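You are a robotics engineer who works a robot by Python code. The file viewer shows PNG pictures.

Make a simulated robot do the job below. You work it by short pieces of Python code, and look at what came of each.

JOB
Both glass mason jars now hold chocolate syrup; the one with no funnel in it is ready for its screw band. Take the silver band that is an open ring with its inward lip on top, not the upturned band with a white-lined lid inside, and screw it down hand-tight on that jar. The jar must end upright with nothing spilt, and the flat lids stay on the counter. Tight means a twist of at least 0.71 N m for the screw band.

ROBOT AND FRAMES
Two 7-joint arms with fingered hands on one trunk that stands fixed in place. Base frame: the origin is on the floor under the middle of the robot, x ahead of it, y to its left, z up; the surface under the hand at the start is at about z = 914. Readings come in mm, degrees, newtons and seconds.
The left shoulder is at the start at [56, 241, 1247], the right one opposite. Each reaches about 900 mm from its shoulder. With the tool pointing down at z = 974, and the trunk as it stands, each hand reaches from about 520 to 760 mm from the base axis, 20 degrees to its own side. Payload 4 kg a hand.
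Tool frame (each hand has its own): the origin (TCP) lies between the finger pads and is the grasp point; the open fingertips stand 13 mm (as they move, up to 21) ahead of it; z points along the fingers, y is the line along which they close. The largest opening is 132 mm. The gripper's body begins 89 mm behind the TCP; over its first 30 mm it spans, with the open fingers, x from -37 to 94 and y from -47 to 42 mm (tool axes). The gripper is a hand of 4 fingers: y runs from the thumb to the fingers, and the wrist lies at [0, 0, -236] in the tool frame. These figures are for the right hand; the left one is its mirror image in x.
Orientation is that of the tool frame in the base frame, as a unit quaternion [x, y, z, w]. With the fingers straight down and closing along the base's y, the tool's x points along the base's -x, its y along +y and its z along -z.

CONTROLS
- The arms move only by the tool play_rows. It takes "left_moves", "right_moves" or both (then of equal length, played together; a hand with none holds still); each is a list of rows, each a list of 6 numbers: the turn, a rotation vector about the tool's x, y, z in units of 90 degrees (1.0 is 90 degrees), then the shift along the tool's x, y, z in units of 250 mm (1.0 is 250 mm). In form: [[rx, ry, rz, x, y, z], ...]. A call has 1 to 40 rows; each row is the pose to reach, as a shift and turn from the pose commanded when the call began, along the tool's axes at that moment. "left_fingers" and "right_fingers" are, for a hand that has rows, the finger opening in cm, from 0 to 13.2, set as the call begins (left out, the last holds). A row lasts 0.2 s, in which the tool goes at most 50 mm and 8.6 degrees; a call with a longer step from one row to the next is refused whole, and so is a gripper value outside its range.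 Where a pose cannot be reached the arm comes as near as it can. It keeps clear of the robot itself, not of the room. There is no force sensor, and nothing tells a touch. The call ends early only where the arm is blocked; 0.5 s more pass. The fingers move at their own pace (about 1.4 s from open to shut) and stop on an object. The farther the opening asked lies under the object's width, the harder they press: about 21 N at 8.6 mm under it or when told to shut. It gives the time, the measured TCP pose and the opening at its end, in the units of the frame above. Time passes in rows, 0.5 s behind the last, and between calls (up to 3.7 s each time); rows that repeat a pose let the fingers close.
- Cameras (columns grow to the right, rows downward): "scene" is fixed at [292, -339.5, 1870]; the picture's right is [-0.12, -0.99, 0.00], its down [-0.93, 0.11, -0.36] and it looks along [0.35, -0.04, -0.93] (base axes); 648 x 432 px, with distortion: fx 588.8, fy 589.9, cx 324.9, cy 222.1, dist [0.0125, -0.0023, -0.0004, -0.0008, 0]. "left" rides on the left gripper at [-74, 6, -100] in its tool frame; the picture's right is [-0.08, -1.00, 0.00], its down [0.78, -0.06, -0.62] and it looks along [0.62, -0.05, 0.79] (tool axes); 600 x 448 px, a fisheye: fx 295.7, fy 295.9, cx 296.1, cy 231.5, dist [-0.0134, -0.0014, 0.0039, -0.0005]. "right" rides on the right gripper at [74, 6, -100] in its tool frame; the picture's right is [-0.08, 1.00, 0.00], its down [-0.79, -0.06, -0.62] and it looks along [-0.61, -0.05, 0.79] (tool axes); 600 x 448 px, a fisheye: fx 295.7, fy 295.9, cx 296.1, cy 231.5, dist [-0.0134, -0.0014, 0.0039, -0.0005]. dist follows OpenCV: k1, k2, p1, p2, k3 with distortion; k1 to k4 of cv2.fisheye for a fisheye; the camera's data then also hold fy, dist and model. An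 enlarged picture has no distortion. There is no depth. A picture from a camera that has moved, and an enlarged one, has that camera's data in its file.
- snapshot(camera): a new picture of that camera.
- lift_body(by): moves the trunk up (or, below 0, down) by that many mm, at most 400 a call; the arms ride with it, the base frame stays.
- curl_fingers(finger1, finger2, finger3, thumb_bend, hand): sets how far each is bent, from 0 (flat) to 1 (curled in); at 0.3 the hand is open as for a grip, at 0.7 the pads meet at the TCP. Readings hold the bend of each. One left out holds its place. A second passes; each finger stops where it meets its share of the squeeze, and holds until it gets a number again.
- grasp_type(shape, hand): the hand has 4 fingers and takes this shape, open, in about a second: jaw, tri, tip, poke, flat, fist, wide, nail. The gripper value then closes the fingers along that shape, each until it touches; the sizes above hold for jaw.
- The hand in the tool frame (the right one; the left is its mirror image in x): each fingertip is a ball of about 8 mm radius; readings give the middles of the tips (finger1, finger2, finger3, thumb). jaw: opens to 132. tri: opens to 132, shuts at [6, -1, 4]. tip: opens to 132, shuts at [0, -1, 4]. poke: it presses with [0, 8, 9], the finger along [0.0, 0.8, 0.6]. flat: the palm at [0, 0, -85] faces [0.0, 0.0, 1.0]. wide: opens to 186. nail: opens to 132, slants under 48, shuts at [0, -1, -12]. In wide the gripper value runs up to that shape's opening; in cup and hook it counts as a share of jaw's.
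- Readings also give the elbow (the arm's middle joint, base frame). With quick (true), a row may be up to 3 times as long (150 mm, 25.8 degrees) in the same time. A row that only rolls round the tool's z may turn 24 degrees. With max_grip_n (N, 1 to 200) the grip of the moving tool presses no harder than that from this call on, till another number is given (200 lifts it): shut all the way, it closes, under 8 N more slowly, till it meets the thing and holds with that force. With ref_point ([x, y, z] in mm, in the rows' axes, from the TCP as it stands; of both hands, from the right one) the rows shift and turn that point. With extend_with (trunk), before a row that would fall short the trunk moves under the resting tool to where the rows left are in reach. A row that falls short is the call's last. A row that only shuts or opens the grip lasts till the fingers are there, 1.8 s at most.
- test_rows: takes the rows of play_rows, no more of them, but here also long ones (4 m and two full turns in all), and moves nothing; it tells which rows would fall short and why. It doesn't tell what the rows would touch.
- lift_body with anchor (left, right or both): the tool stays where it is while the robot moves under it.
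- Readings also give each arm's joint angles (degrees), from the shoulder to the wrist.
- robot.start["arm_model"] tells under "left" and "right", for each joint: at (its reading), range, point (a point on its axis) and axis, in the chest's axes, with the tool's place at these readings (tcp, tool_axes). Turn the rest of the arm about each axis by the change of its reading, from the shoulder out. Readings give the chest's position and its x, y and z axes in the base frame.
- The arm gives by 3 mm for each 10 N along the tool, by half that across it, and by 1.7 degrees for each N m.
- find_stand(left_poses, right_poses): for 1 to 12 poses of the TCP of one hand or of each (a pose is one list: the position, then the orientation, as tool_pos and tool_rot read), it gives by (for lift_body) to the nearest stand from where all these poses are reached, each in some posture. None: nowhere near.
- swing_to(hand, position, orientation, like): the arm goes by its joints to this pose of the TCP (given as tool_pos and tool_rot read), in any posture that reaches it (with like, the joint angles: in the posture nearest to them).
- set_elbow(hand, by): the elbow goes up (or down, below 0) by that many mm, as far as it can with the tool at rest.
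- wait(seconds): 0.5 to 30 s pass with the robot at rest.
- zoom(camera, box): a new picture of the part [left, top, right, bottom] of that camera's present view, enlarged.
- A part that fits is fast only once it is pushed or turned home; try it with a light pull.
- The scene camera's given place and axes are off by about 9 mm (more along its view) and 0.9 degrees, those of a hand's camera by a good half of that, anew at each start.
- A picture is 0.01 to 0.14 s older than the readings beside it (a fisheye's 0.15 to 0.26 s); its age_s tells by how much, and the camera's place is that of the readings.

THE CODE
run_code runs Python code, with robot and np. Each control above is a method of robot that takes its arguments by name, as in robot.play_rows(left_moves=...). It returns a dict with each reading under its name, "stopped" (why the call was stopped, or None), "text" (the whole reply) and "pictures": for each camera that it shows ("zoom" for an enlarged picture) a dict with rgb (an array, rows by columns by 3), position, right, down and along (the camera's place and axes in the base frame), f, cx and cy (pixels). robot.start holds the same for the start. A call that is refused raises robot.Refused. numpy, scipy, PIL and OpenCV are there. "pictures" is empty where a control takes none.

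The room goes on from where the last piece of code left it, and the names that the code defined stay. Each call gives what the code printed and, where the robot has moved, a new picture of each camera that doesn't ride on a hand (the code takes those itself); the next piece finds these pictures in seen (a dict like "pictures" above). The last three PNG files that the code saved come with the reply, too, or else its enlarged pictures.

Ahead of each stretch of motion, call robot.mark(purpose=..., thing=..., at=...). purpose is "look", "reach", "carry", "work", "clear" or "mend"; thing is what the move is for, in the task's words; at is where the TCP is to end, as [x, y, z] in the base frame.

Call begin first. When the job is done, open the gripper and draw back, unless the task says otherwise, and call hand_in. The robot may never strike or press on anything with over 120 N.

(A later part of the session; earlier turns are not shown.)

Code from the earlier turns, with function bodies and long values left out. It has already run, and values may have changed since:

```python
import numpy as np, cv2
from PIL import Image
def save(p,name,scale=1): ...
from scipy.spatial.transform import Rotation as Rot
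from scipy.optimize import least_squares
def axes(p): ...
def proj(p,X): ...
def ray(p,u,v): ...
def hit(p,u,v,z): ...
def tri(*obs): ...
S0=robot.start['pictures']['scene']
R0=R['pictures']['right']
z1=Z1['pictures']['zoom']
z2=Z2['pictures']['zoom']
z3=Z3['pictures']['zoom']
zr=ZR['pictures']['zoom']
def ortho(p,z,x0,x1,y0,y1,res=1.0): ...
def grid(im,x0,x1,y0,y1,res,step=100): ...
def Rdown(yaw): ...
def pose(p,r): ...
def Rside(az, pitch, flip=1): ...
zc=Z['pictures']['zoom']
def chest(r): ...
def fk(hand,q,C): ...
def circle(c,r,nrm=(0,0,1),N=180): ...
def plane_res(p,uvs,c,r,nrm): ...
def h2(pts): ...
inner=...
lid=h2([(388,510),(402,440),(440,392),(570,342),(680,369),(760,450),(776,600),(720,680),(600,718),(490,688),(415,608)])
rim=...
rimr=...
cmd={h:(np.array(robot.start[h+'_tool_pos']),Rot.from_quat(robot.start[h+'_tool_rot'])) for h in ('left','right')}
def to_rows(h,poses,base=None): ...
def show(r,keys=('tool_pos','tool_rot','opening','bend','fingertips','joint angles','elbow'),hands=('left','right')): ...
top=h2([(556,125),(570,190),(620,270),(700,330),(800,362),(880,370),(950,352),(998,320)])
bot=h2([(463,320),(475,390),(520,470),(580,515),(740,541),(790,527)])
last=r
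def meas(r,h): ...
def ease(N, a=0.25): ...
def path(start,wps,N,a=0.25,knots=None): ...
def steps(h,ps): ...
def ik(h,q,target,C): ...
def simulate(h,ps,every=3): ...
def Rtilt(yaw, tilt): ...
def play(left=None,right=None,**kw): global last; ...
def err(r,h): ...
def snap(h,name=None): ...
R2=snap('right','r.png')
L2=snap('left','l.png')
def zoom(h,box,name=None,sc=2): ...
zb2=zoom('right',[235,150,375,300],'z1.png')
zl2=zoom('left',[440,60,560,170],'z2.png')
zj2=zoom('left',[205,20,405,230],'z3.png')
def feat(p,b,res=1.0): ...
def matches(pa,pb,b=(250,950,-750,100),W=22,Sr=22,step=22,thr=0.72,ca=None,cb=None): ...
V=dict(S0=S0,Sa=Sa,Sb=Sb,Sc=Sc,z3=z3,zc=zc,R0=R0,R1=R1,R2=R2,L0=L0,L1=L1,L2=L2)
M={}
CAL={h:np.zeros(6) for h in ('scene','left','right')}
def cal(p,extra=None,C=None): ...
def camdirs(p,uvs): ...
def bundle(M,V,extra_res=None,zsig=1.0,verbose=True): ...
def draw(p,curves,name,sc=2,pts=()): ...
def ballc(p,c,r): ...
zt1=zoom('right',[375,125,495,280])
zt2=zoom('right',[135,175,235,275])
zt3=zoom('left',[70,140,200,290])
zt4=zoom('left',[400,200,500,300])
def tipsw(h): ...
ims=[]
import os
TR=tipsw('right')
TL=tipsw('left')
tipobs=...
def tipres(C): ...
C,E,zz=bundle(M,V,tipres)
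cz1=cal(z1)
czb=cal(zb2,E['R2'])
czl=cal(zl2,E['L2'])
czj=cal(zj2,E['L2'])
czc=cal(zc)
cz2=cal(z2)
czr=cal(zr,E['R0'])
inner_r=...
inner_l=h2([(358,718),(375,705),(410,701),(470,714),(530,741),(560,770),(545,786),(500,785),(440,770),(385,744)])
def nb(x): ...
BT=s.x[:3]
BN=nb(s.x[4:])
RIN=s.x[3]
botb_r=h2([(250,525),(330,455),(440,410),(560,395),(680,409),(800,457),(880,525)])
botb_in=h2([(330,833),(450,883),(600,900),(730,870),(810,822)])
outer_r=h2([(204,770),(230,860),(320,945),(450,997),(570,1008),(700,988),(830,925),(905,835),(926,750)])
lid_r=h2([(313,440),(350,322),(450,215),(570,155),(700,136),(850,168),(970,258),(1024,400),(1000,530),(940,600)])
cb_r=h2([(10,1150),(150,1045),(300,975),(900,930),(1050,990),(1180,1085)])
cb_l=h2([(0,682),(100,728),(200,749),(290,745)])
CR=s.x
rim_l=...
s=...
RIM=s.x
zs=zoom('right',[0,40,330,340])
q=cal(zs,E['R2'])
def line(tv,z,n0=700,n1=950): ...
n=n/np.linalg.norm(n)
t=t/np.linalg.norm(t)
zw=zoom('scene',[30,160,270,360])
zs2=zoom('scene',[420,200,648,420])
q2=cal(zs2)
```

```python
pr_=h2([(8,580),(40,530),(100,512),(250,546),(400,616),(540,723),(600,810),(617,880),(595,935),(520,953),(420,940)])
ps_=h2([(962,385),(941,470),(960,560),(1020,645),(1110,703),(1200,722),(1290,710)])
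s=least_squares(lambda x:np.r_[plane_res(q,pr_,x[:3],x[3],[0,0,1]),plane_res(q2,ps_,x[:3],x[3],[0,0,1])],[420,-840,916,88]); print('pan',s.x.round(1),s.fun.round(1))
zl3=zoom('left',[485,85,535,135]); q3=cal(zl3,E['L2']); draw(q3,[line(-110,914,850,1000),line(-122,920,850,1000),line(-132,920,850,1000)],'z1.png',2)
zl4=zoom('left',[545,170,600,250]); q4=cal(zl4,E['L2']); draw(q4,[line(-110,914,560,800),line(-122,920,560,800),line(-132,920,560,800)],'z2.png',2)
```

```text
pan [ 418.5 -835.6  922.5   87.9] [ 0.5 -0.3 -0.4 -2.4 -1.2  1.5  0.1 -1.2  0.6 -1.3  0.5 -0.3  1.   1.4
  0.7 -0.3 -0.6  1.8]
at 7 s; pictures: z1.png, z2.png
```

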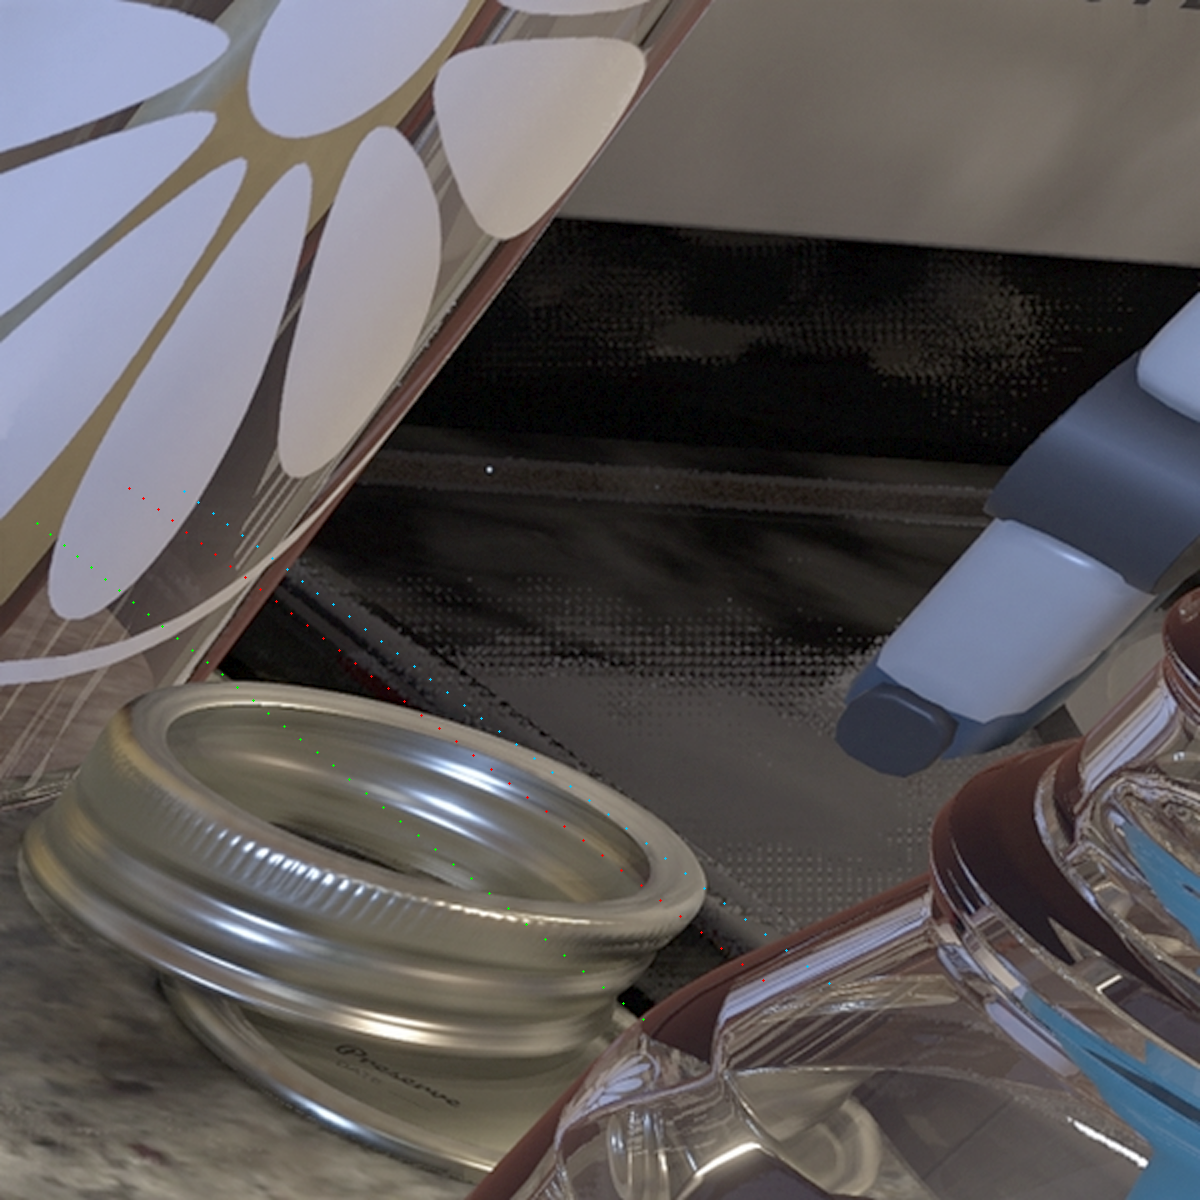

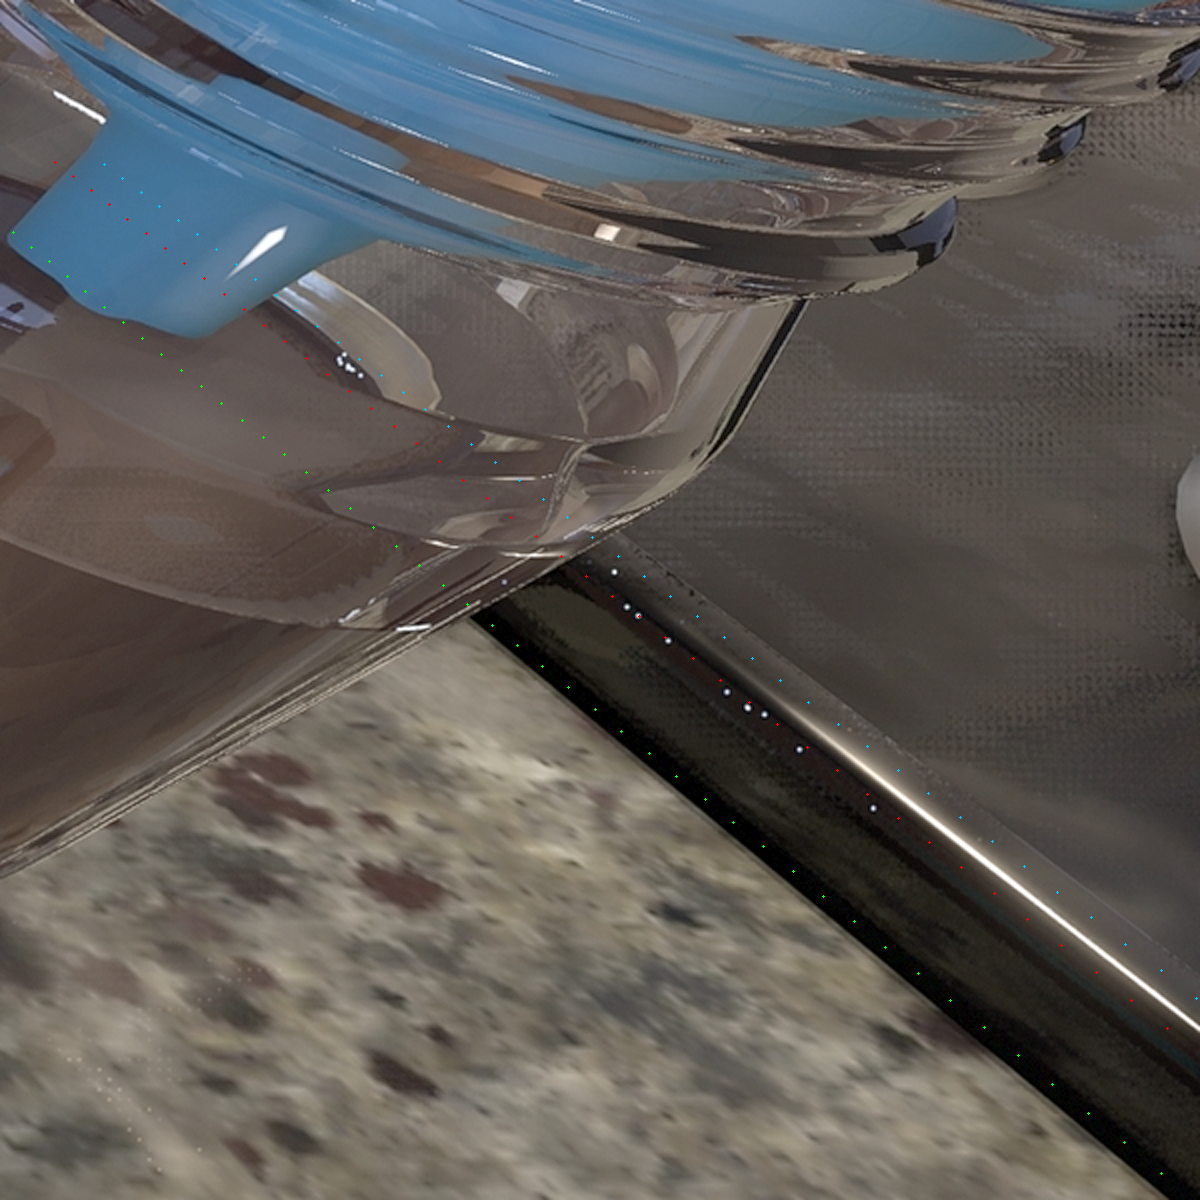

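```python
def toolpt(p,u,v,x):
    q=cal(p); P,Rr=p['tool']; o=Rr.inv().apply(q['position']-P); d=Rr.inv().apply(ray(q,(u+.5)/2-.5,(v+.5)/2-.5)); return (o+d*(x-o[0])/d[0]).round(1)
print('f1 PIP',toolpt(R2,1020,415,34),toolpt(R2,1072,432,33),'DIP',toolpt(R2,935,322,32),toolpt(R2,970,328,31))
print('th PIP',toolpt(R2,250,572,13),toolpt(R2,202,590,12),'DIP',toolpt(R2,337,455,12),toolpt(R2,295,468,11))
BC=BT-BN*7.7
RG=Rdown(10)*Rot.from_euler('x',2.5,degrees=True)
if RG.apply([0,0,-1])[1]>0: RG=Rdown(10)*Rot.from_euler('x',-2.5,degrees=True)
RG=RG*Rot.from_euler('y',-15,degrees=True); print('up dir',RG.apply([0,0,-1]),BN)
PG=BC+[0,0,2.0]+Rdown(10).apply([1.5,0,0])-RG.apply([0,0,4.5]); print(PG)
RLG=Rside(-50,6); PLG=np.r_[RIM[:2],956]-RLG.apply([0,0,3]); print(PLG)
pre_r=PG-RG.apply([0,0,28])
pr=path(cmd['right'],[(pre_r,RG)],9); pl=path(cmd['left'],[(PLG,RLG)],9)
print(steps('right',pr),steps('left',pl)); simulate('right',pr+[(PG,RG)]); simulate('left',pl)
print(robot.test_rows(left_moves=to_rows('left',pl+[pl[-1]]),right_moves=to_rows('right',pr+[(PG,RG)]))['text'])
robot.mark(purpose='reach',thing='silver screw band',at=[float(v) for v in PG])
r=robot.grasp_type(shape='tip',hand='right'); last=r; show(r,hands=['right'])
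```

```text
f1 PIP [ 34.   54.9 -52.6] [ 33.   63.9 -55.6] DIP [ 32.   58.6 -19.4] [ 31.   67.2 -19.4]
th PIP [ 13.  -60.1 -54.4] [ 12.  -69.6 -57.8] DIP [ 12.  -55.  -22.8] [ 11.  -64.5 -24.8]
up dir [-0.24757067 -0.08643645  0.96500648] [ 0.03156965 -0.04552267  0.99846434]
[ 572.44710274 -657.16867661  931.54237352]
[ 703.07867056 -283.72684487  956.31358539]
(np.float64(11.044154359418181), 4.5703739912362575) (np.float64(15.842817592731569), 1.3334315485236845)
0 [ 147.    8.  -73.   83. -126.   74.   27.] 0.0 elbow [ 413. -318. 1278.] wrist [ 490. -621. 1220.]
3 [ 148.   13.  -69.   78. -125.   73.   17.] 0.0 elbow [ 405. -346. 1276.] wrist [ 495. -643. 1207.]
6 [ 147.   19.  -64.   70. -125.   73.    7.] 0.0 elbow [ 395. -381. 1266.] wrist [ 504. -671. 1192.]
9 [ 145.   22.  -61.   68. -123.   71.    3.] 0.0 elbow [ 400. -394. 1248.] wrist [ 514. -678. 1160.]
0 [121.  10.  72. 105.   9.  40.  10.] 0.0 elbow [ 476.  274. 1143.] wrist [ 499.  -29. 1049.]
3 [115.   5.  74.  95.   1.  38.  12.] 0.0 elbow [ 482.  245. 1107.] wrist [ 520.  -59. 1022.]
6 [108.  -0.  76.  83.  -8.  34.  14.] 0.0 elbow [ 481.  209. 1066.] wrist [545. -93. 990.]
8 [106.  -2.  77.  79. -11.  32.  15.] 0.0 elbow [ 478.  197. 1054.] wrist [ 552. -104.  981.]
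every row is in reach
left fingertips at the last pose, as now bent (base frame): [[764.0, -242.0, 978.0], [763.0, -240.0, 956.0], [761.0, -238.0, 933.0], [647.0, -336.0, 956.0]]
right fingertips at the last pose, as now bent (base frame): [[542.0, -608.0, 923.0], [564.0, -605.0, 929.0], [586.0, -601.0, 935.0], [583.0, -712.0, 927.0]]
t 7.7 stopped None
  right tool_pos [505.2, -624.5, 984.6]
  right tool_rot [0.165, 0.986, -0.006, 0.033]
  right opening 131.0
  right bend [0.03, 0.3, 0.03, 0.31]
  right fingertips [[22.9, 100.7, -11.4], [0.1, 74.0, 5.5], [-22.9, 100.7, -10.2], [0.1, -73.4, 4.0]]
  right joint angles [146.4, 7.7, -72.9, 83.1, -126.4, 74.3, 28.0]
  right elbow [410.9, -318.2, 1278.1]
  chest [119.5, 0.5, 1091.6] [[0.9402, 0.0, -0.3406], [0.0, 1.0, 0.0], [0.3406, 0.0, 0.9402]]
at 8 s; pictures: scene
```

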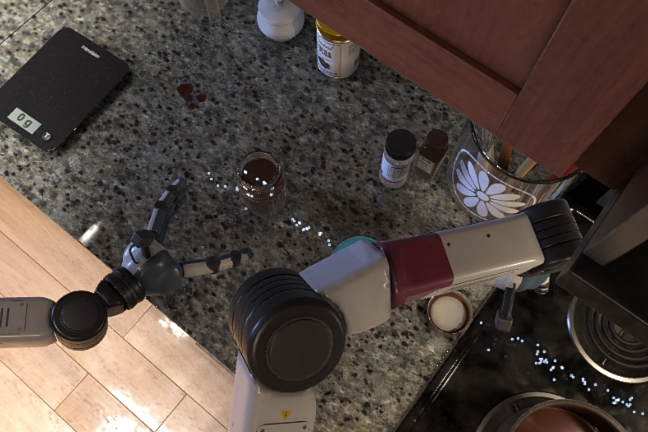

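```python
robot.mark(purpose='reach',thing='silver screw band (right hand) and the jar with no funnel (left hand)',at=[float(v) for v in pre_r])
r=play(pl,pr,right_fingers=8.4); show(r); print(err(r,'left'),err(r,'right'))
R3=snap('right'); L3=snap('left','l.png')
q=cal(R3)
draw(q,[circle(BT,RIN,BN),circle(BT-BN*15.3,36.7,BN)]+[ballc(q,c,8) for c in tipsw('right')[[1,3]]],'r.png')
zl=zoom('left',[440,10,580,190],'z1.png')
```

```text
!! None [("left joints allow a turn about the tool's z of", [80.0, -150.0]), ("right joints allow a turn about the tool's z of", [170.0, -190.0])]
t 9.9 stopped None
  left tool_pos [702.0, -283.3, 957.0]
  left tool_rot [0.315, 0.674, -0.285, 0.605]
  left opening 131.8
  left bend [0.3, 0.3, 0.3, 0.3]
  left fingertips [[-23.3, 74.5, 5.0], [-0.3, 73.8, 4.9], [23.3, 74.2, 4.7], [0.1, -76.2, 3.6]]
  left joint angles [105.9, -2.3, 77.2, 78.9, -11.2, 31.8, 15.2]
  left elbow [477.6, 196.4, 1054.3]
  right tool_pos [567.4, -659.3, 958.7]
  right tool_rot [-0.085, 0.988, 0.03, 0.128]
  right opening 81.5
  right bend [0.01, 0.45, 0.01, 0.46]
  right fingertips [[23.7, 102.2, -11.5], [0.2, 50.9, 5.5], [-23.0, 102.0, -10.9], [-0.2, -50.5, 2.8]]
  right joint angles [146.6, 21.2, -63.4, 67.7, -123.8, 73.3, 3.4]
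  right elbow [394.5, -389.7, 1260.1]
  chest [119.4, 0.5, 1091.6] [[0.9402, 0.0, -0.3406], [0.0, 1.0, 0.0], [0.3406, 0.0, 0.9402]]
(array([-1.1,  0.4,  0.7]), array([-0.04,  0.19, -0.26])) (array([1.9, 0.3, 0.1]), array([-0.35, -0.02,  0.12]))
at 10 s; pictures: scene, l.png, r.png, z1.png
```

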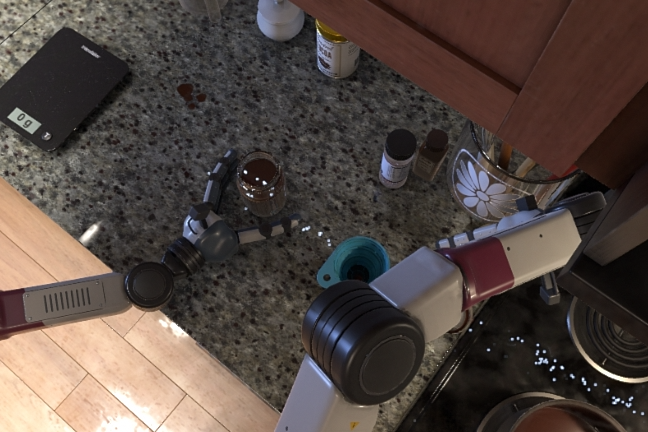

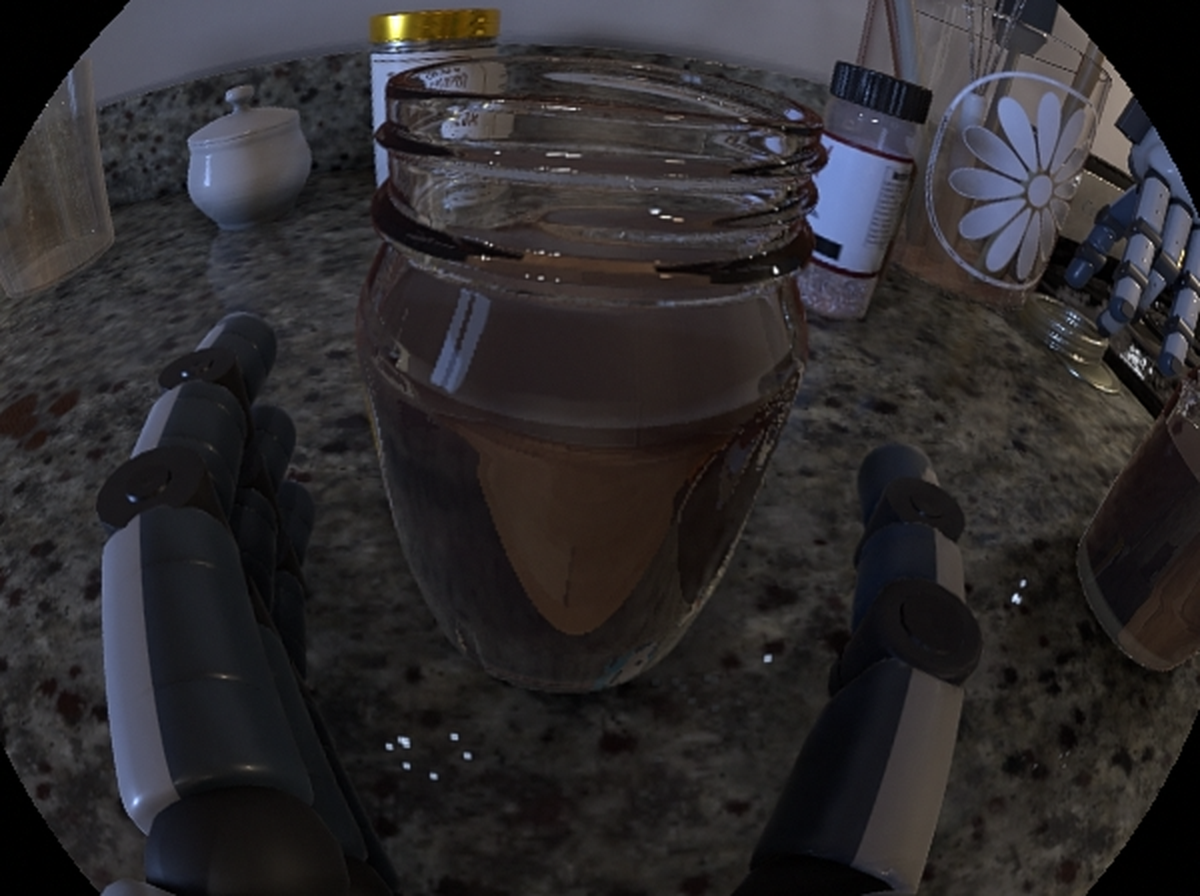

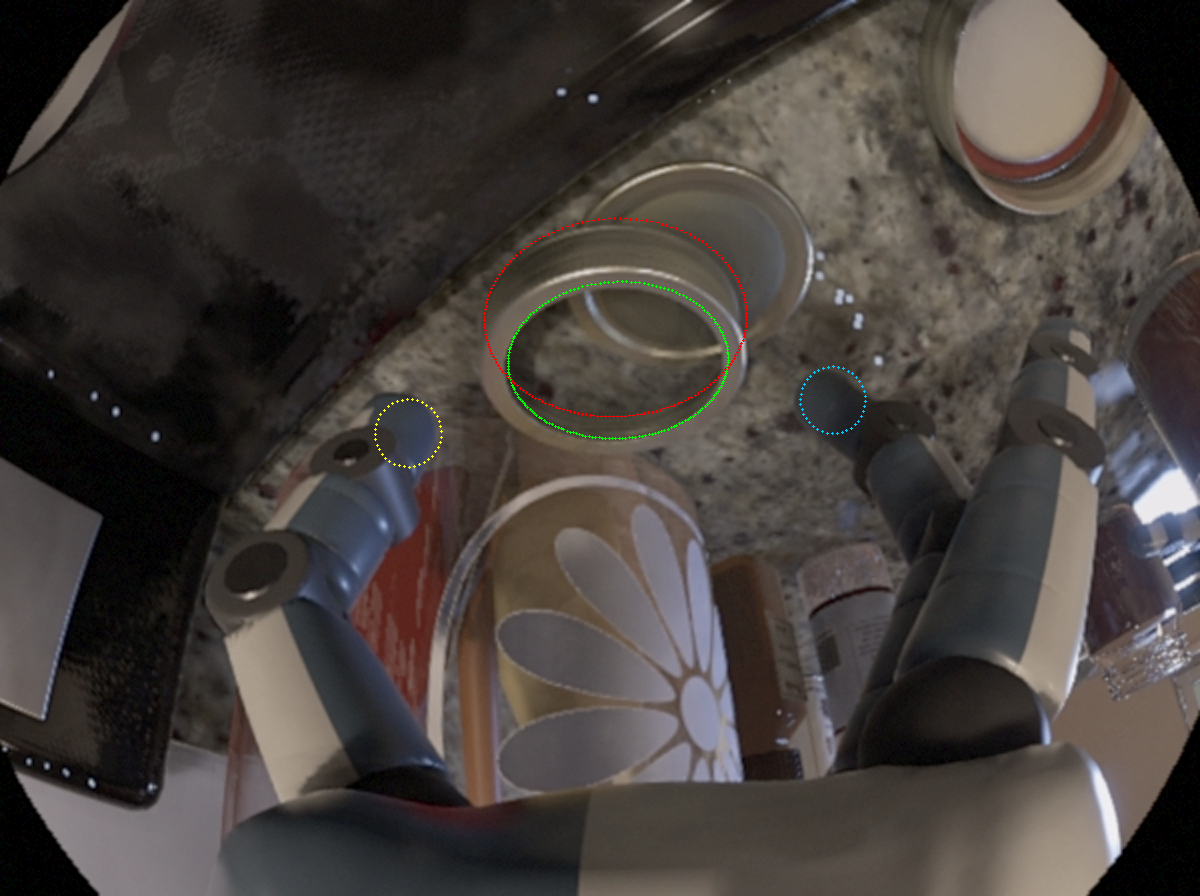

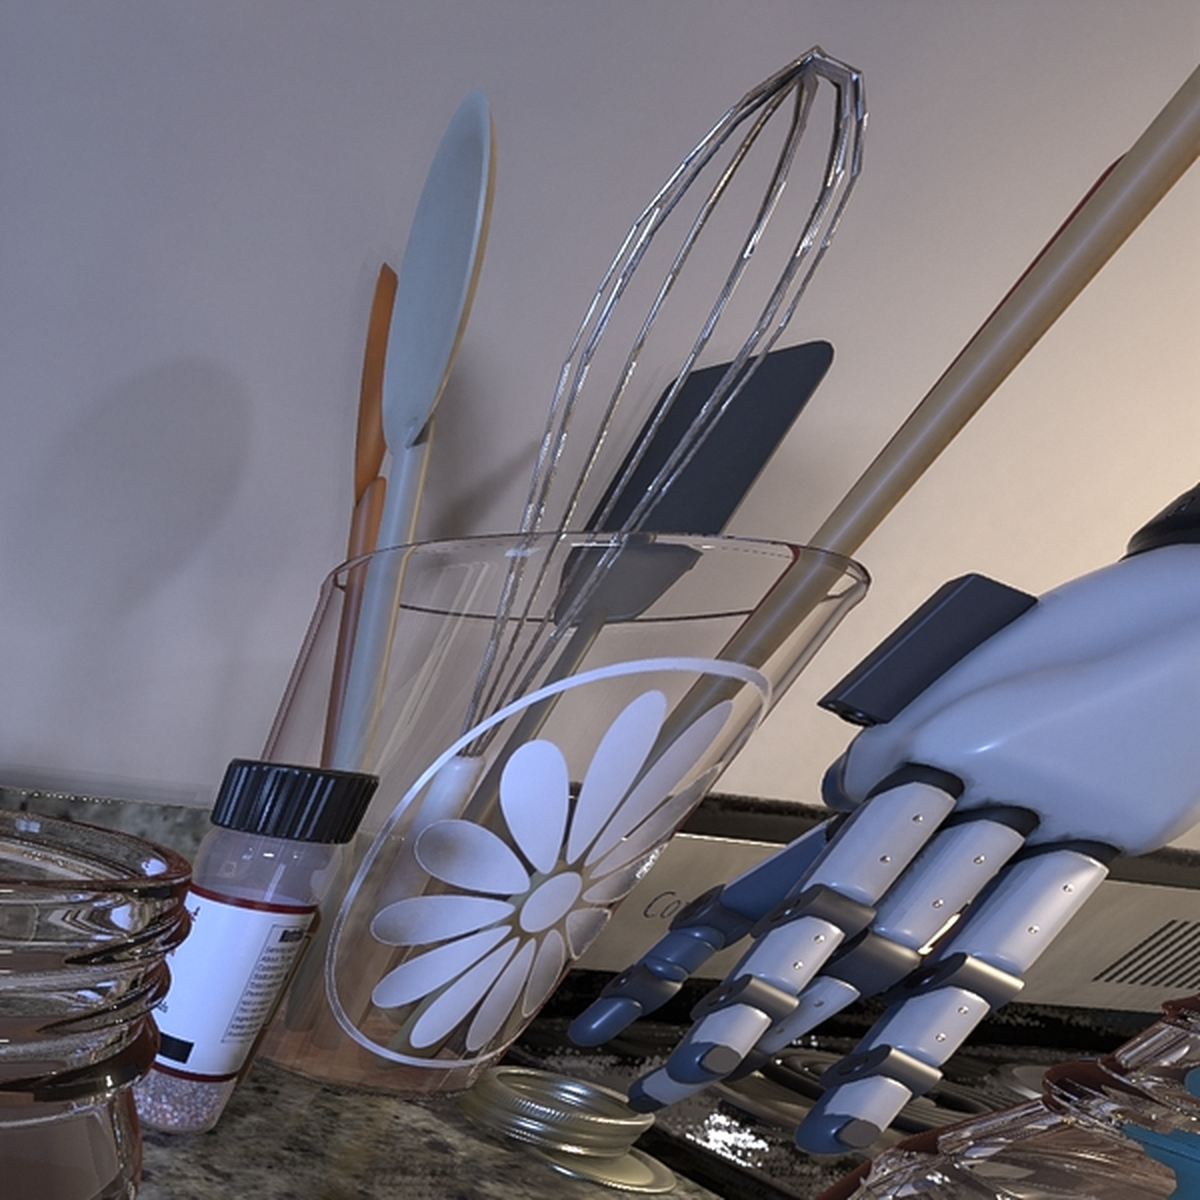

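```python
def toolpt2(q,tool,u,v,ax,val):
    P,Rr=tool; o=Rr.inv().apply(q['position']-P); d=Rr.inv().apply(ray(q,(u+.5)/2-.5,(v+.5)/2-.5)); return (o+d*(val-o[ax])/d[ax])
ql=cal(zl); T=meas(last,'right')
for uv in [(820,703),(950,578),(975,573)]:
    for yy in (15,0,-15):
        X=toolpt2(ql,T,*uv,1,yy); W=PG+RG.apply(X); print(uv,X.round(),'final clearance',(np.linalg.norm(W[:2]-CR[:2])-94).round(1),'z',W[2].round())
for u,v in h2([(510,1050),(660,860),(790,685),(872,580)]):
    d=ray(ql,u,v); o=ql['position']; k=((CR[:2]-o[:2])@d[:2])/(d[:2]@d[:2]); X=o+k*d; print('crock wall r',np.linalg.norm(X[:2]-CR[:2]).round(1),'z',X[2].round())
zb3=zoom('right',[170,70,430,270]); q=cal(zb3)
draw(q,[circle(BT,RIN,BN),circle(BT-BN*15.3,36.7,BN)],'z1.png')
zj3=zoom('left',[160,0,440,200]); qj=cal(zj3); draw(qj,[circle(RIM[:3],RIM[3])],'z2.png')
```

```text
(820, 703) [ -61.   15. -102.] final clearance 14.2 z 1046.0
(820, 703) [ -57.    0. -105.] final clearance 8.8 z 1047.0
(820, 703) [ -53.  -15. -107.] final clearance 5.7 z 1048.0
(950, 578) [ -62.   15. -131.] final clearance 18.4 z 1075.0
(950, 578) [ -58.    0. -135.] final clearance 13.9 z 1077.0
(950, 578) [ -54.  -15. -139.] final clearance 11.6 z 1079.0
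(975, 573) [ -58.   15. -133.] final clearance 22.0 z 1076.0
(975, 573) [ -54.    0. -137.] final clearance 17.9 z 1078.0
(975, 573) [ -50.  -15. -141.] final clearance 16.1 z 1080.0
crock wall r 93.9 z 939.0
crock wall r 94.1 z 1025.0
crock wall r 92.0 z 1081.0
crock wall r 92.0 z 1107.0
at 10 s; pictures: z1.png, z2.png
```

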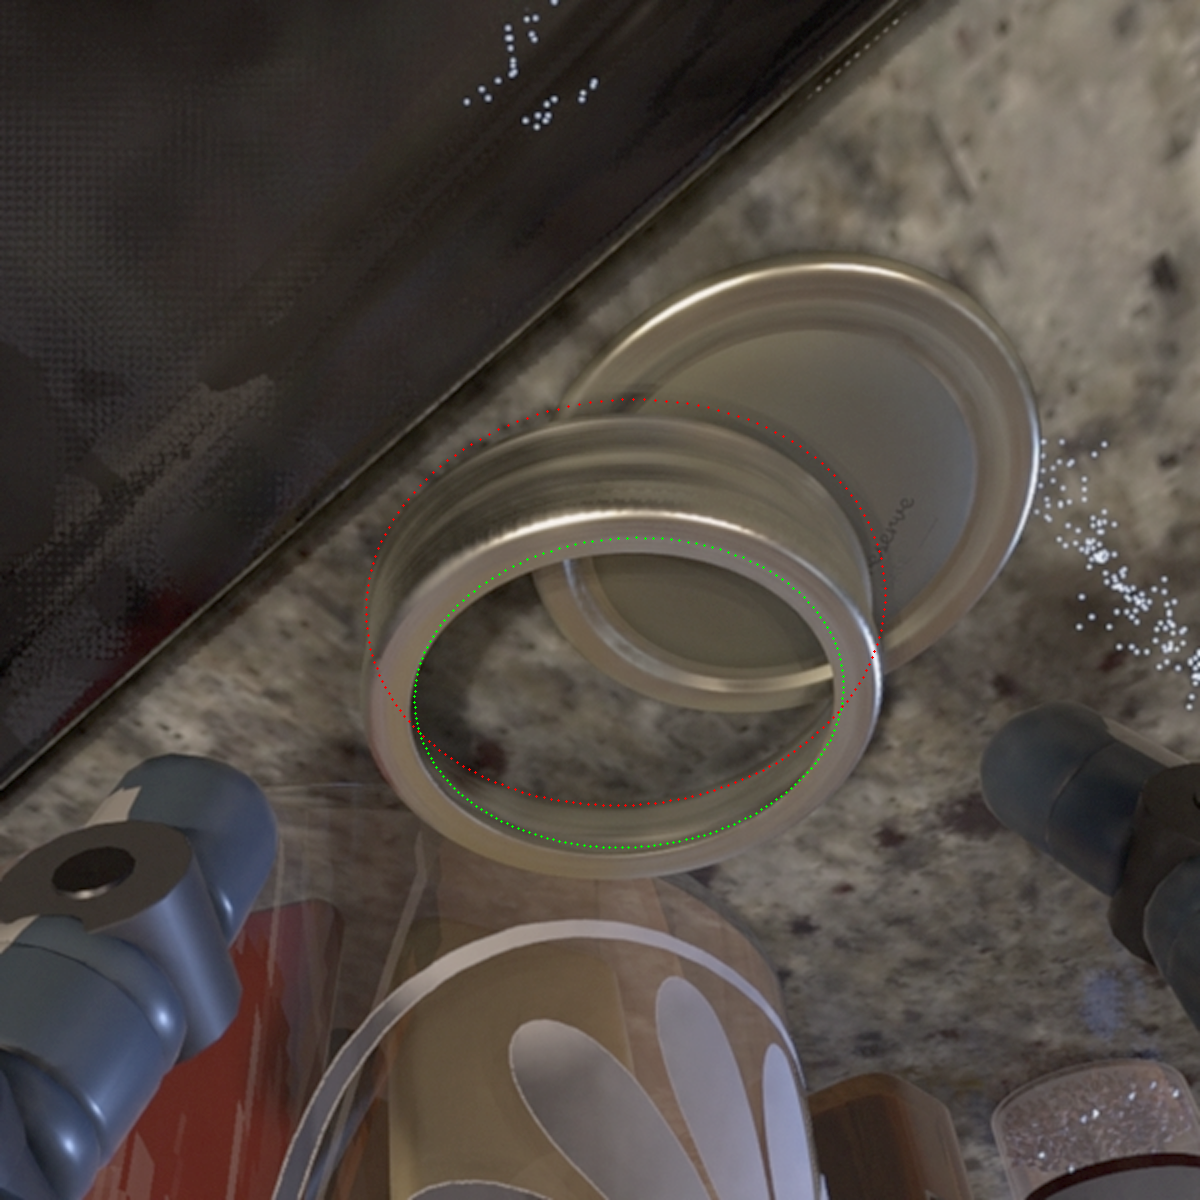

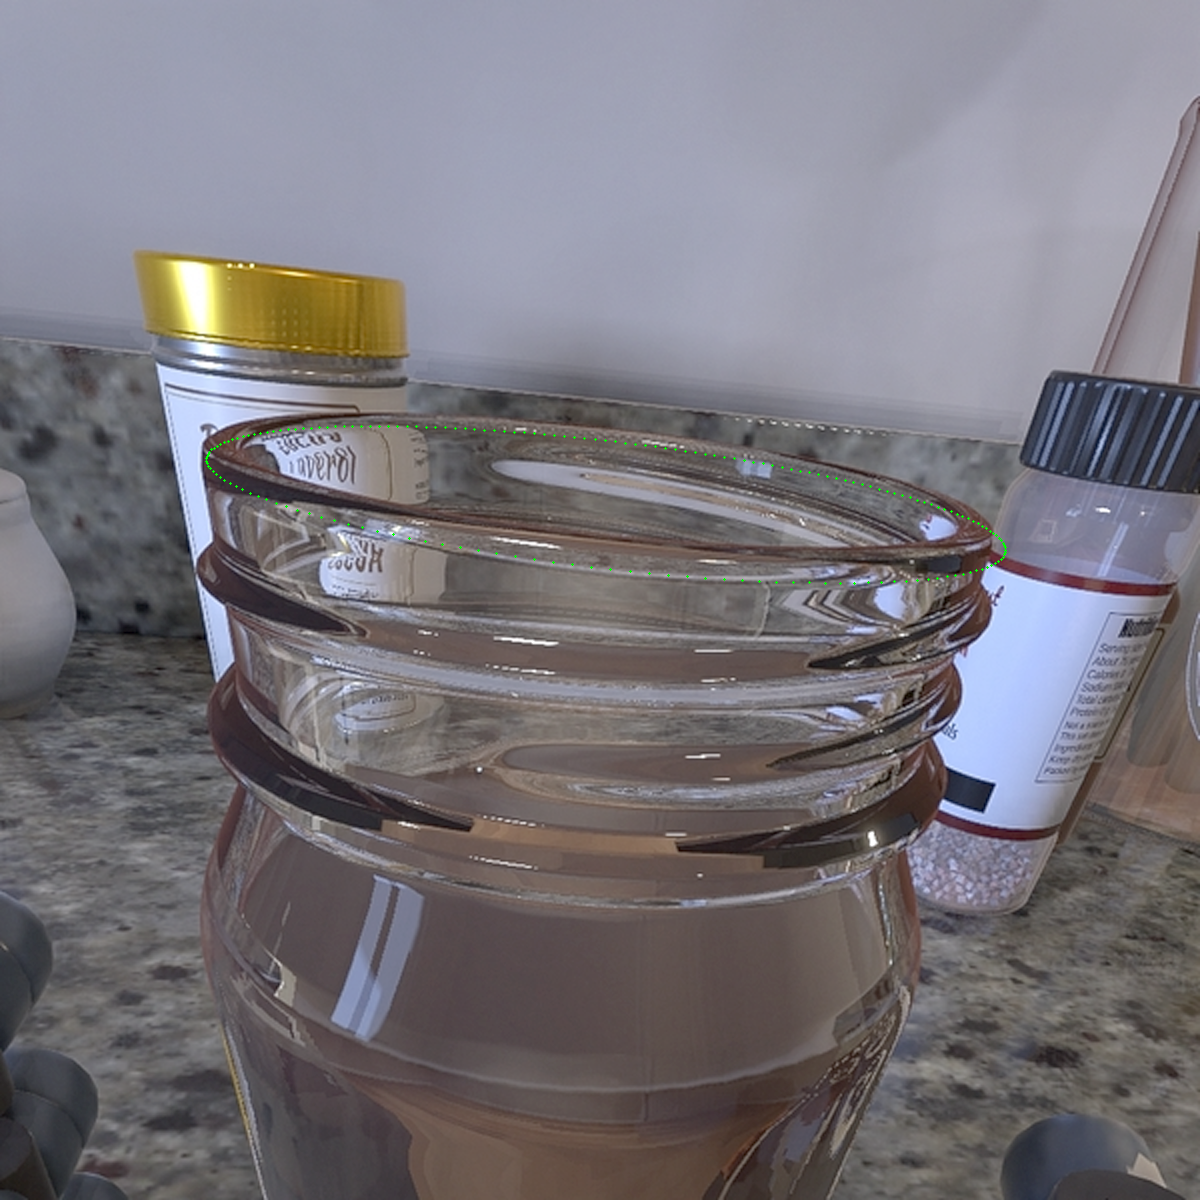

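```python
RG2=RG*Rot.from_euler('y',-2,degrees=True); PG2=PG+[0,-0.3,-0.8]
pr=path(cmd['right'],[(PG2,RG2)],4,a=0.4)
robot.mark(purpose='reach',thing='silver screw band',at=[float(v) for v in PG2])
r=play(None,pr); show(r,hands=['right']); print(err(r,'right')); print(tipsw('right').round(1))
R4=snap('right'); q=cal(R4)
draw(q,[circle(BT,RIN,BN),circle(BT-BN*15.3,36.7,BN)]+[ballc(q,c,8) for c in tipsw('right')[[1,3]]],'r.png')
zl=zoom('left',[480,60,600,210],'z1.png')
```

```text
!! None [("right joints allow a turn about the tool's z of", [170.0, -190.0])]
t 11.1 stopped None
  right tool_pos [572.0, -656.9, 930.1]
  right tool_rot [-0.084, 0.986, 0.03, 0.143]
  right opening 81.5
  right bend [0.01, 0.45, 0.01, 0.46]
  right fingertips [[23.7, 102.2, -11.5], [0.2, 50.9, 5.5], [-23.0, 102.0, -10.9], [-0.2, -50.5, 2.8]]
  right joint angles [145.0, 21.8, -60.9, 69.8, -121.0, 69.6, 1.0]
  right elbow [398.3, -393.0, 1250.9]
  chest [119.5, 0.5, 1091.6] [[0.9402, 0.0, -0.3407], [0.0, 1.0, 0.0], [0.3407, 0.0, 0.9402]]
(array([-0.4,  0.6, -0.6]), array([-0.54,  0.23,  0.05]))
[[ 528.6 -561.   937.9]
 [ 564.5 -606.4  926.6]
 [ 573.  -553.8  950.7]
 [ 581.8 -706.3  925.7]]
at 11 s; pictures: scene, r.png, z1.png
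```

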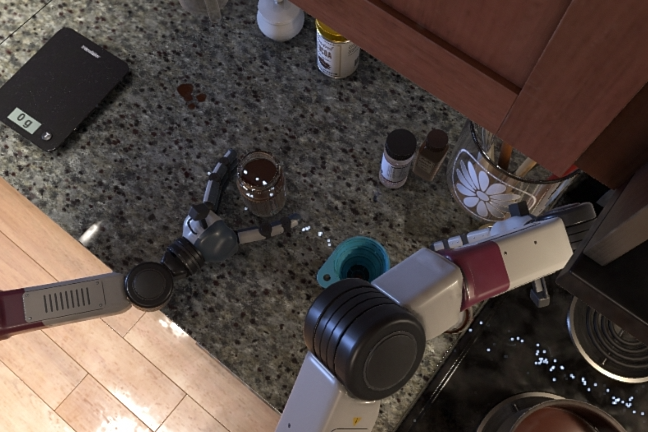

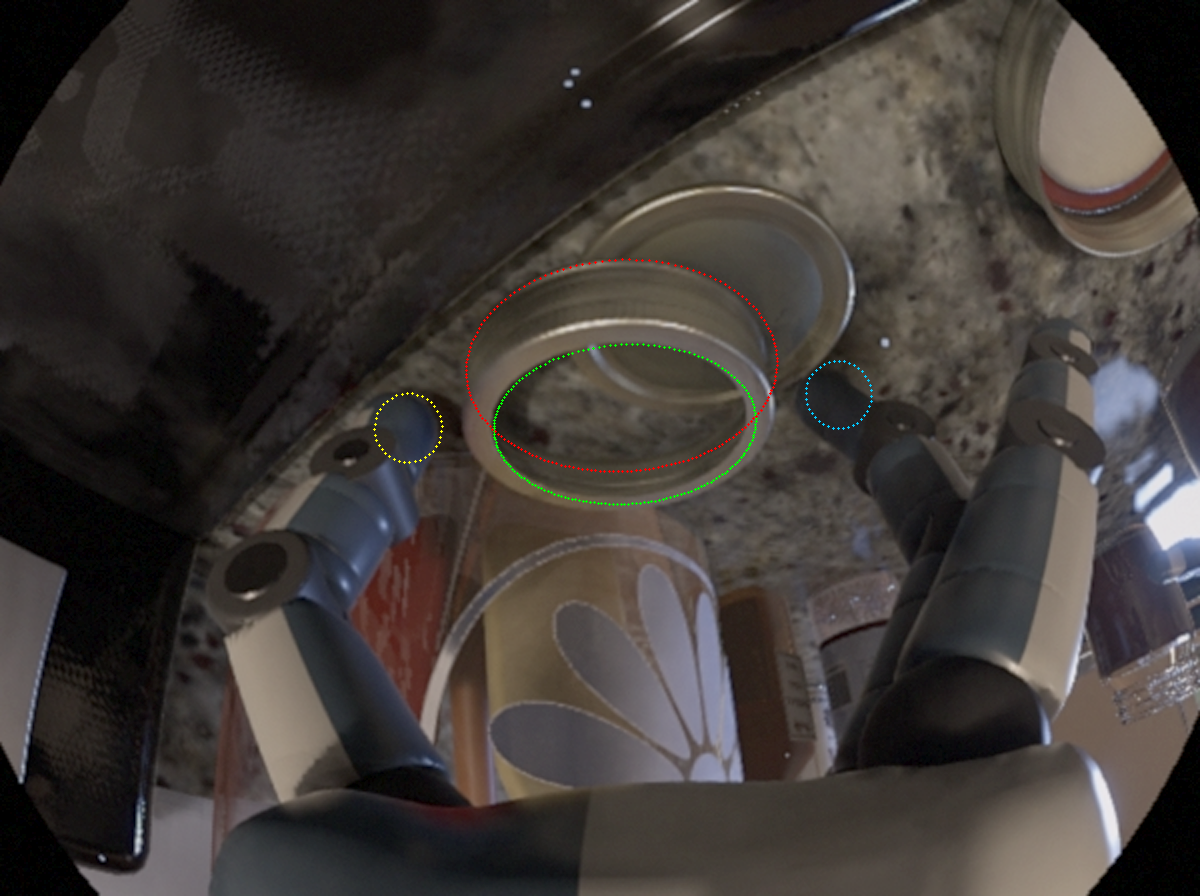

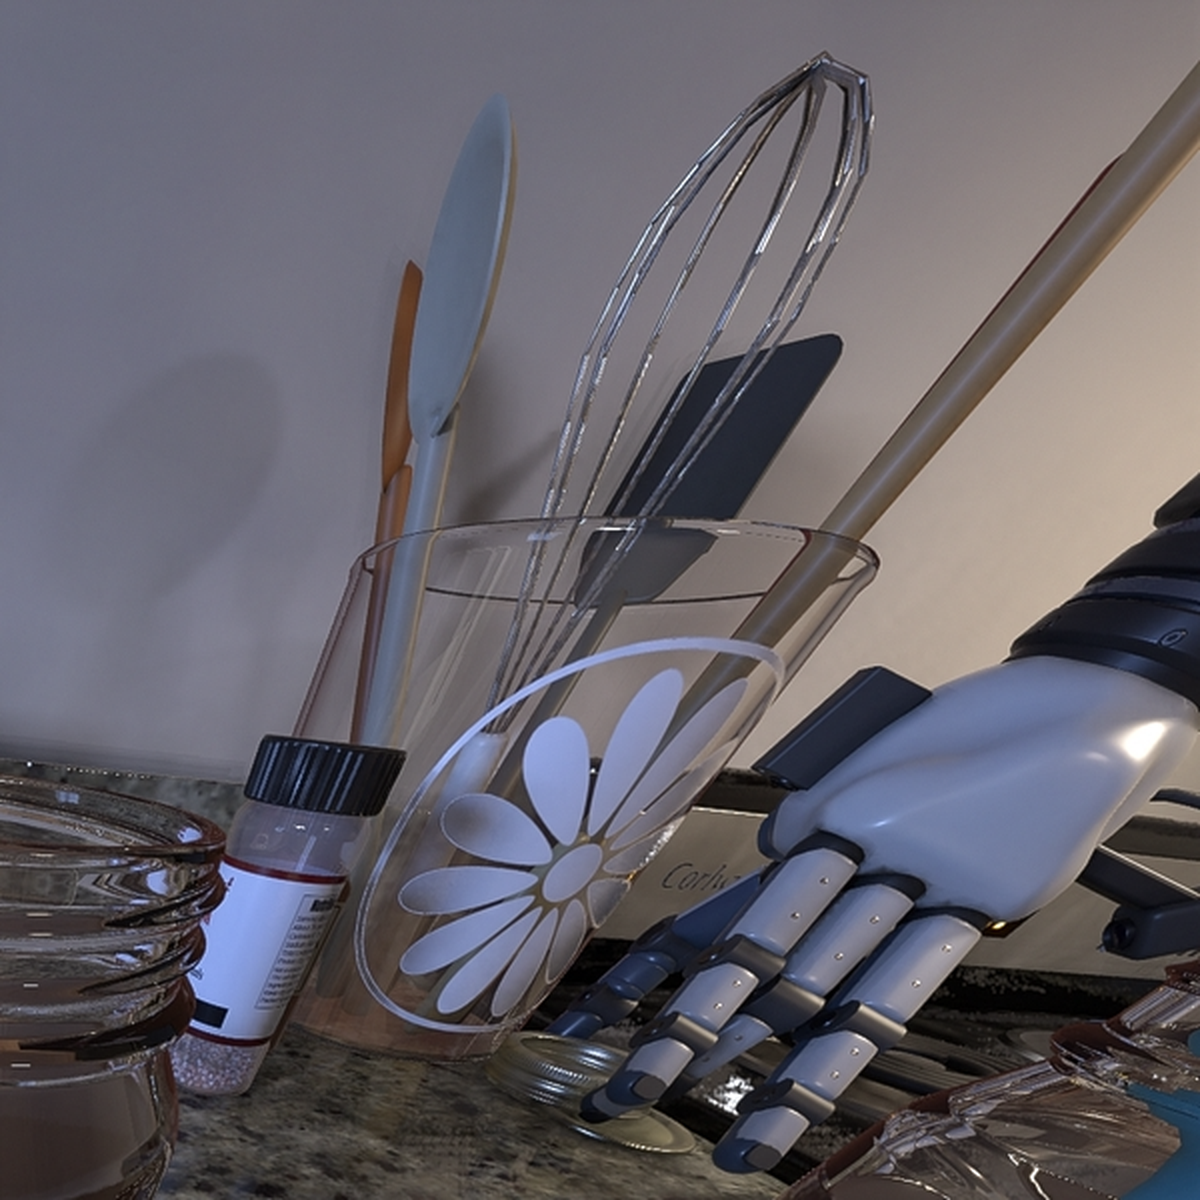

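```python
robot.mark(purpose='reach',thing='silver screw band (right hand) and the jar with no funnel (left hand)',at=[float(v) for v in PG2])
r=play([cmd['left']],[cmd['right']],left_fingers=0,right_fingers=0,max_grip_n=10); show(r); print(err(r,'left'),err(r,'right'))
R5=snap('right'); q=cal(R5)
draw(q,[circle(BT,RIN,BN),circle(BT-BN*15.3,36.7,BN)]+[ballc(q,c,8) for c in tipsw('right')[[1,3]]],'r.png')
L5=snap('left'); q=cal(L5); draw(q,[circle(RIM[:3],RIM[3])]+[ballc(q,c,8) for c in tipsw('left')],'l.png')
```

```text
!! None [("left joints allow a turn about the tool's z of", [80.0, -150.0]), ("right joints allow a turn about the tool's z of", [170.0, -190.0])]
t 14.5 stopped None
  left tool_pos [704.0, -282.8, 957.3]
  left tool_rot [0.315, 0.674, -0.284, 0.605]
  left opening 74.0
  left bend [0.47, 0.47, 0.48, 0.47]
  left fingertips [[-23.7, 45.3, 5.0], [-0.2, 45.8, 5.4], [23.3, 43.9, 5.2], [0.5, -45.3, 3.6]]
  left joint angles [105.9, -2.3, 77.2, 78.8, -11.2, 31.8, 15.2]
  left elbow [478.0, 198.3, 1053.7]
  right tool_pos [571.9, -656.7, 930.4]
  right tool_rot [-0.084, 0.986, 0.03, 0.143]
  right opening 66.5
  right bend [0.17, 0.51, 0.26, 0.49]
  right fingertips [[23.3, 86.0, 0.7], [-0.4, 40.5, 5.2], [-23.4, 78.4, 4.2], [0.4, -44.1, 2.5]]
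  right joint angles [145.1, 21.8, -60.9, 69.9, -121.0, 69.6, 0.9]
  right elbow [396.3, -392.3, 1249.6]
  chest [119.5, 0.6, 1091.6] [[0.9402, 0.0, -0.3406], [0.0, 1.0, -0.0001], [0.3406, 0.0001, 0.9402]]
(array([0.9, 0.9, 1. ]), array([ 0.04,  0.16, -0.19])) (array([-0.5,  0.8, -0.3]), array([-0.54,  0.23,  0.05]))
at 14 s; pictures: scene, r.png, l.png
```

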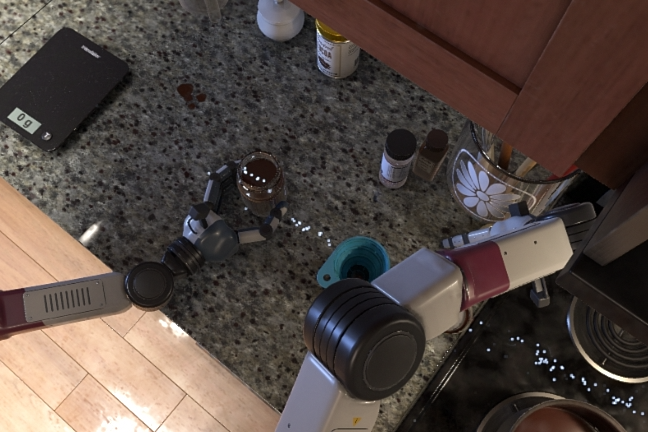

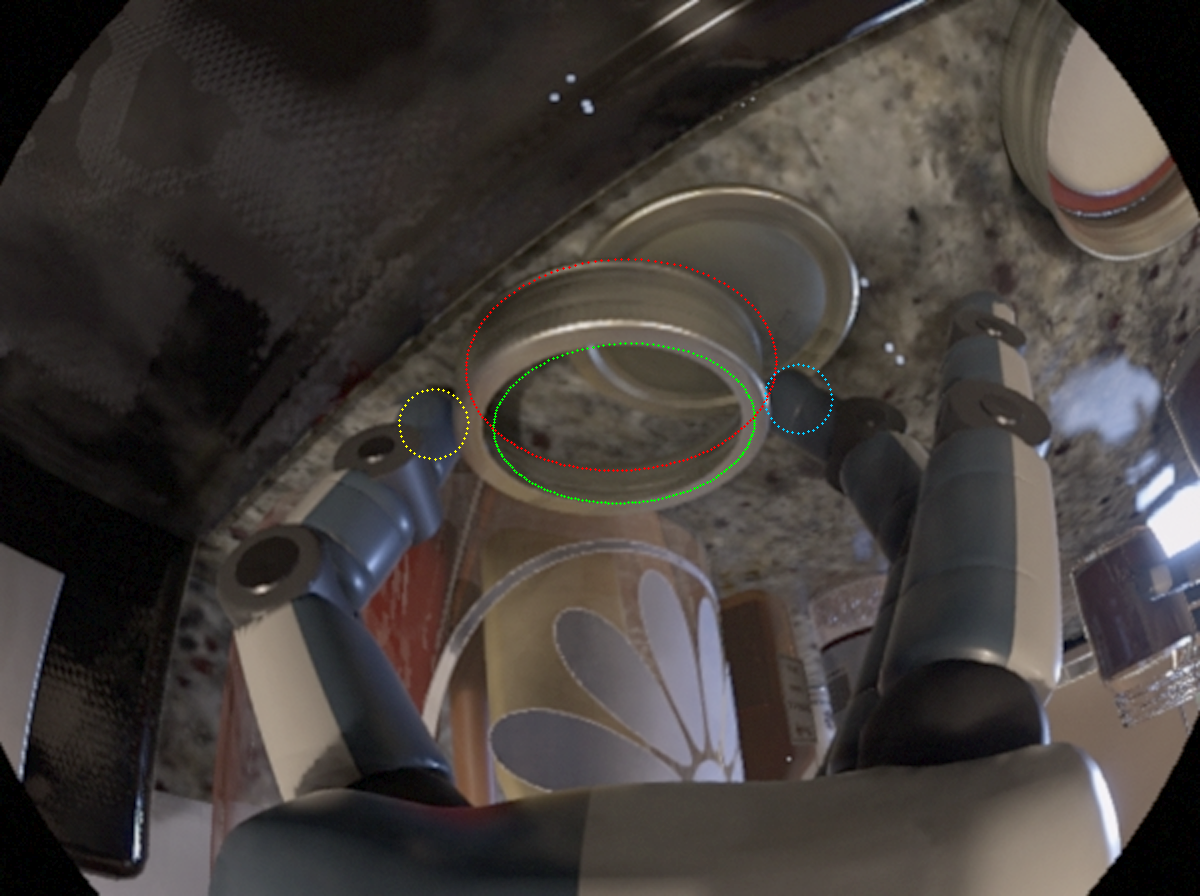

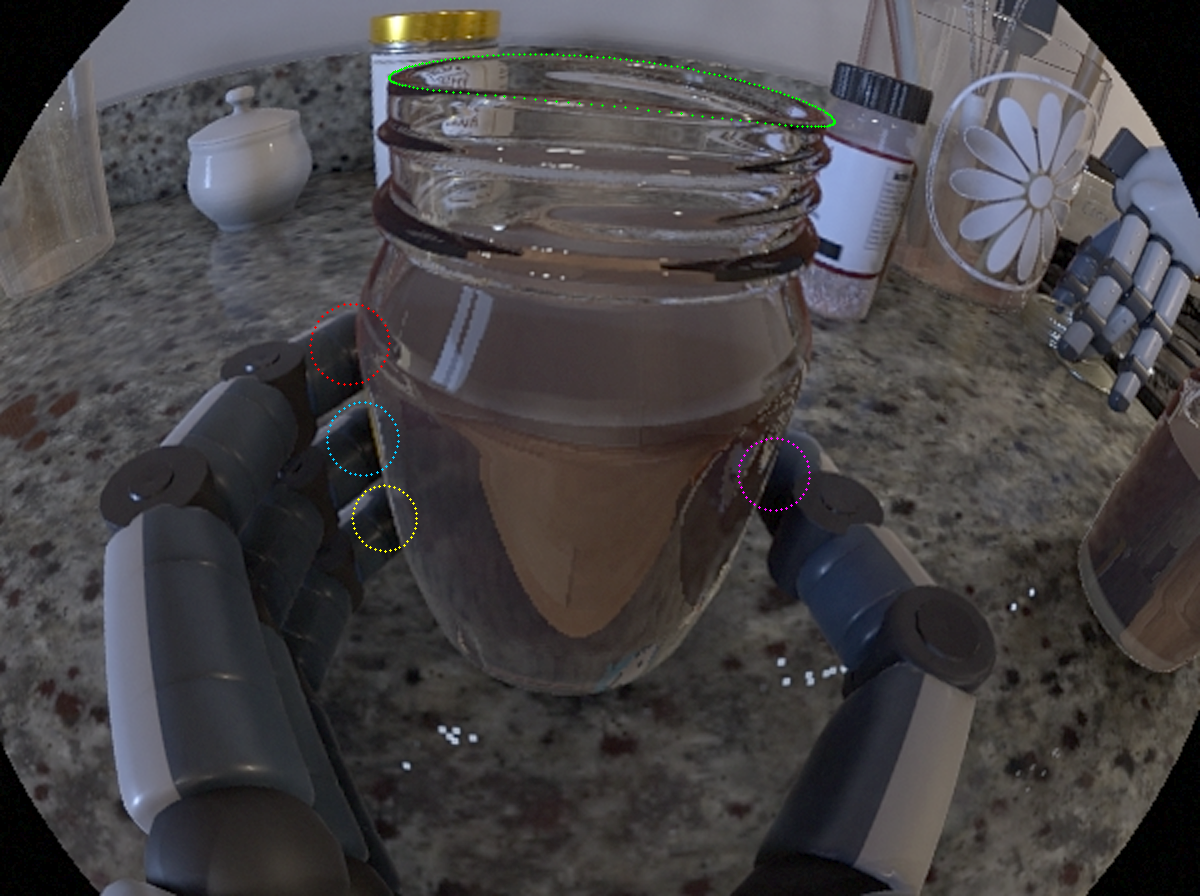

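```python
za=zoom('left',[0,0,600,120],'z1.png'); zb=zoom('left',[380,0,600,140],'z2.png')
for z_ in (za,zb): print(z_['f'],z_['cx'],z_['cy'],z_['rgb'].shape)
print('salt top',tri((cal(zc),*h2([(285,205)])[0]),(cal(L2,E['L2']),*h2([(838,40)])[0])))
print('funnel tab',tri((cal(S0),327,277.5),(cal(R0,E['R0']),369,303)))
print('funnel centre',hit(cal(z3),165,137,1062),hit(cal(z3),243,140,1062))
```

```text
139.9 299.8 299.8 (600, 600, 3)
325.8 -98.7 698.3 (600, 600, 3)
salt top (array([ 722.13493228, -512.17172682, 1040.17789913]), [np.float64(0.16722625662448917), np.float64(0.1672262566243113)])
funnel tab (array([ 510.7099983 , -369.51613398, 1071.95011982]), [np.float64(0.6926702163855134), np.float64(0.6926702163856211)])
funnel centre [ 526.12078377 -420.26659259 1062.        ] [ 519.89699804 -460.35830032 1062.        ]
at 14 s; pictures: z1.png, z2.png
```

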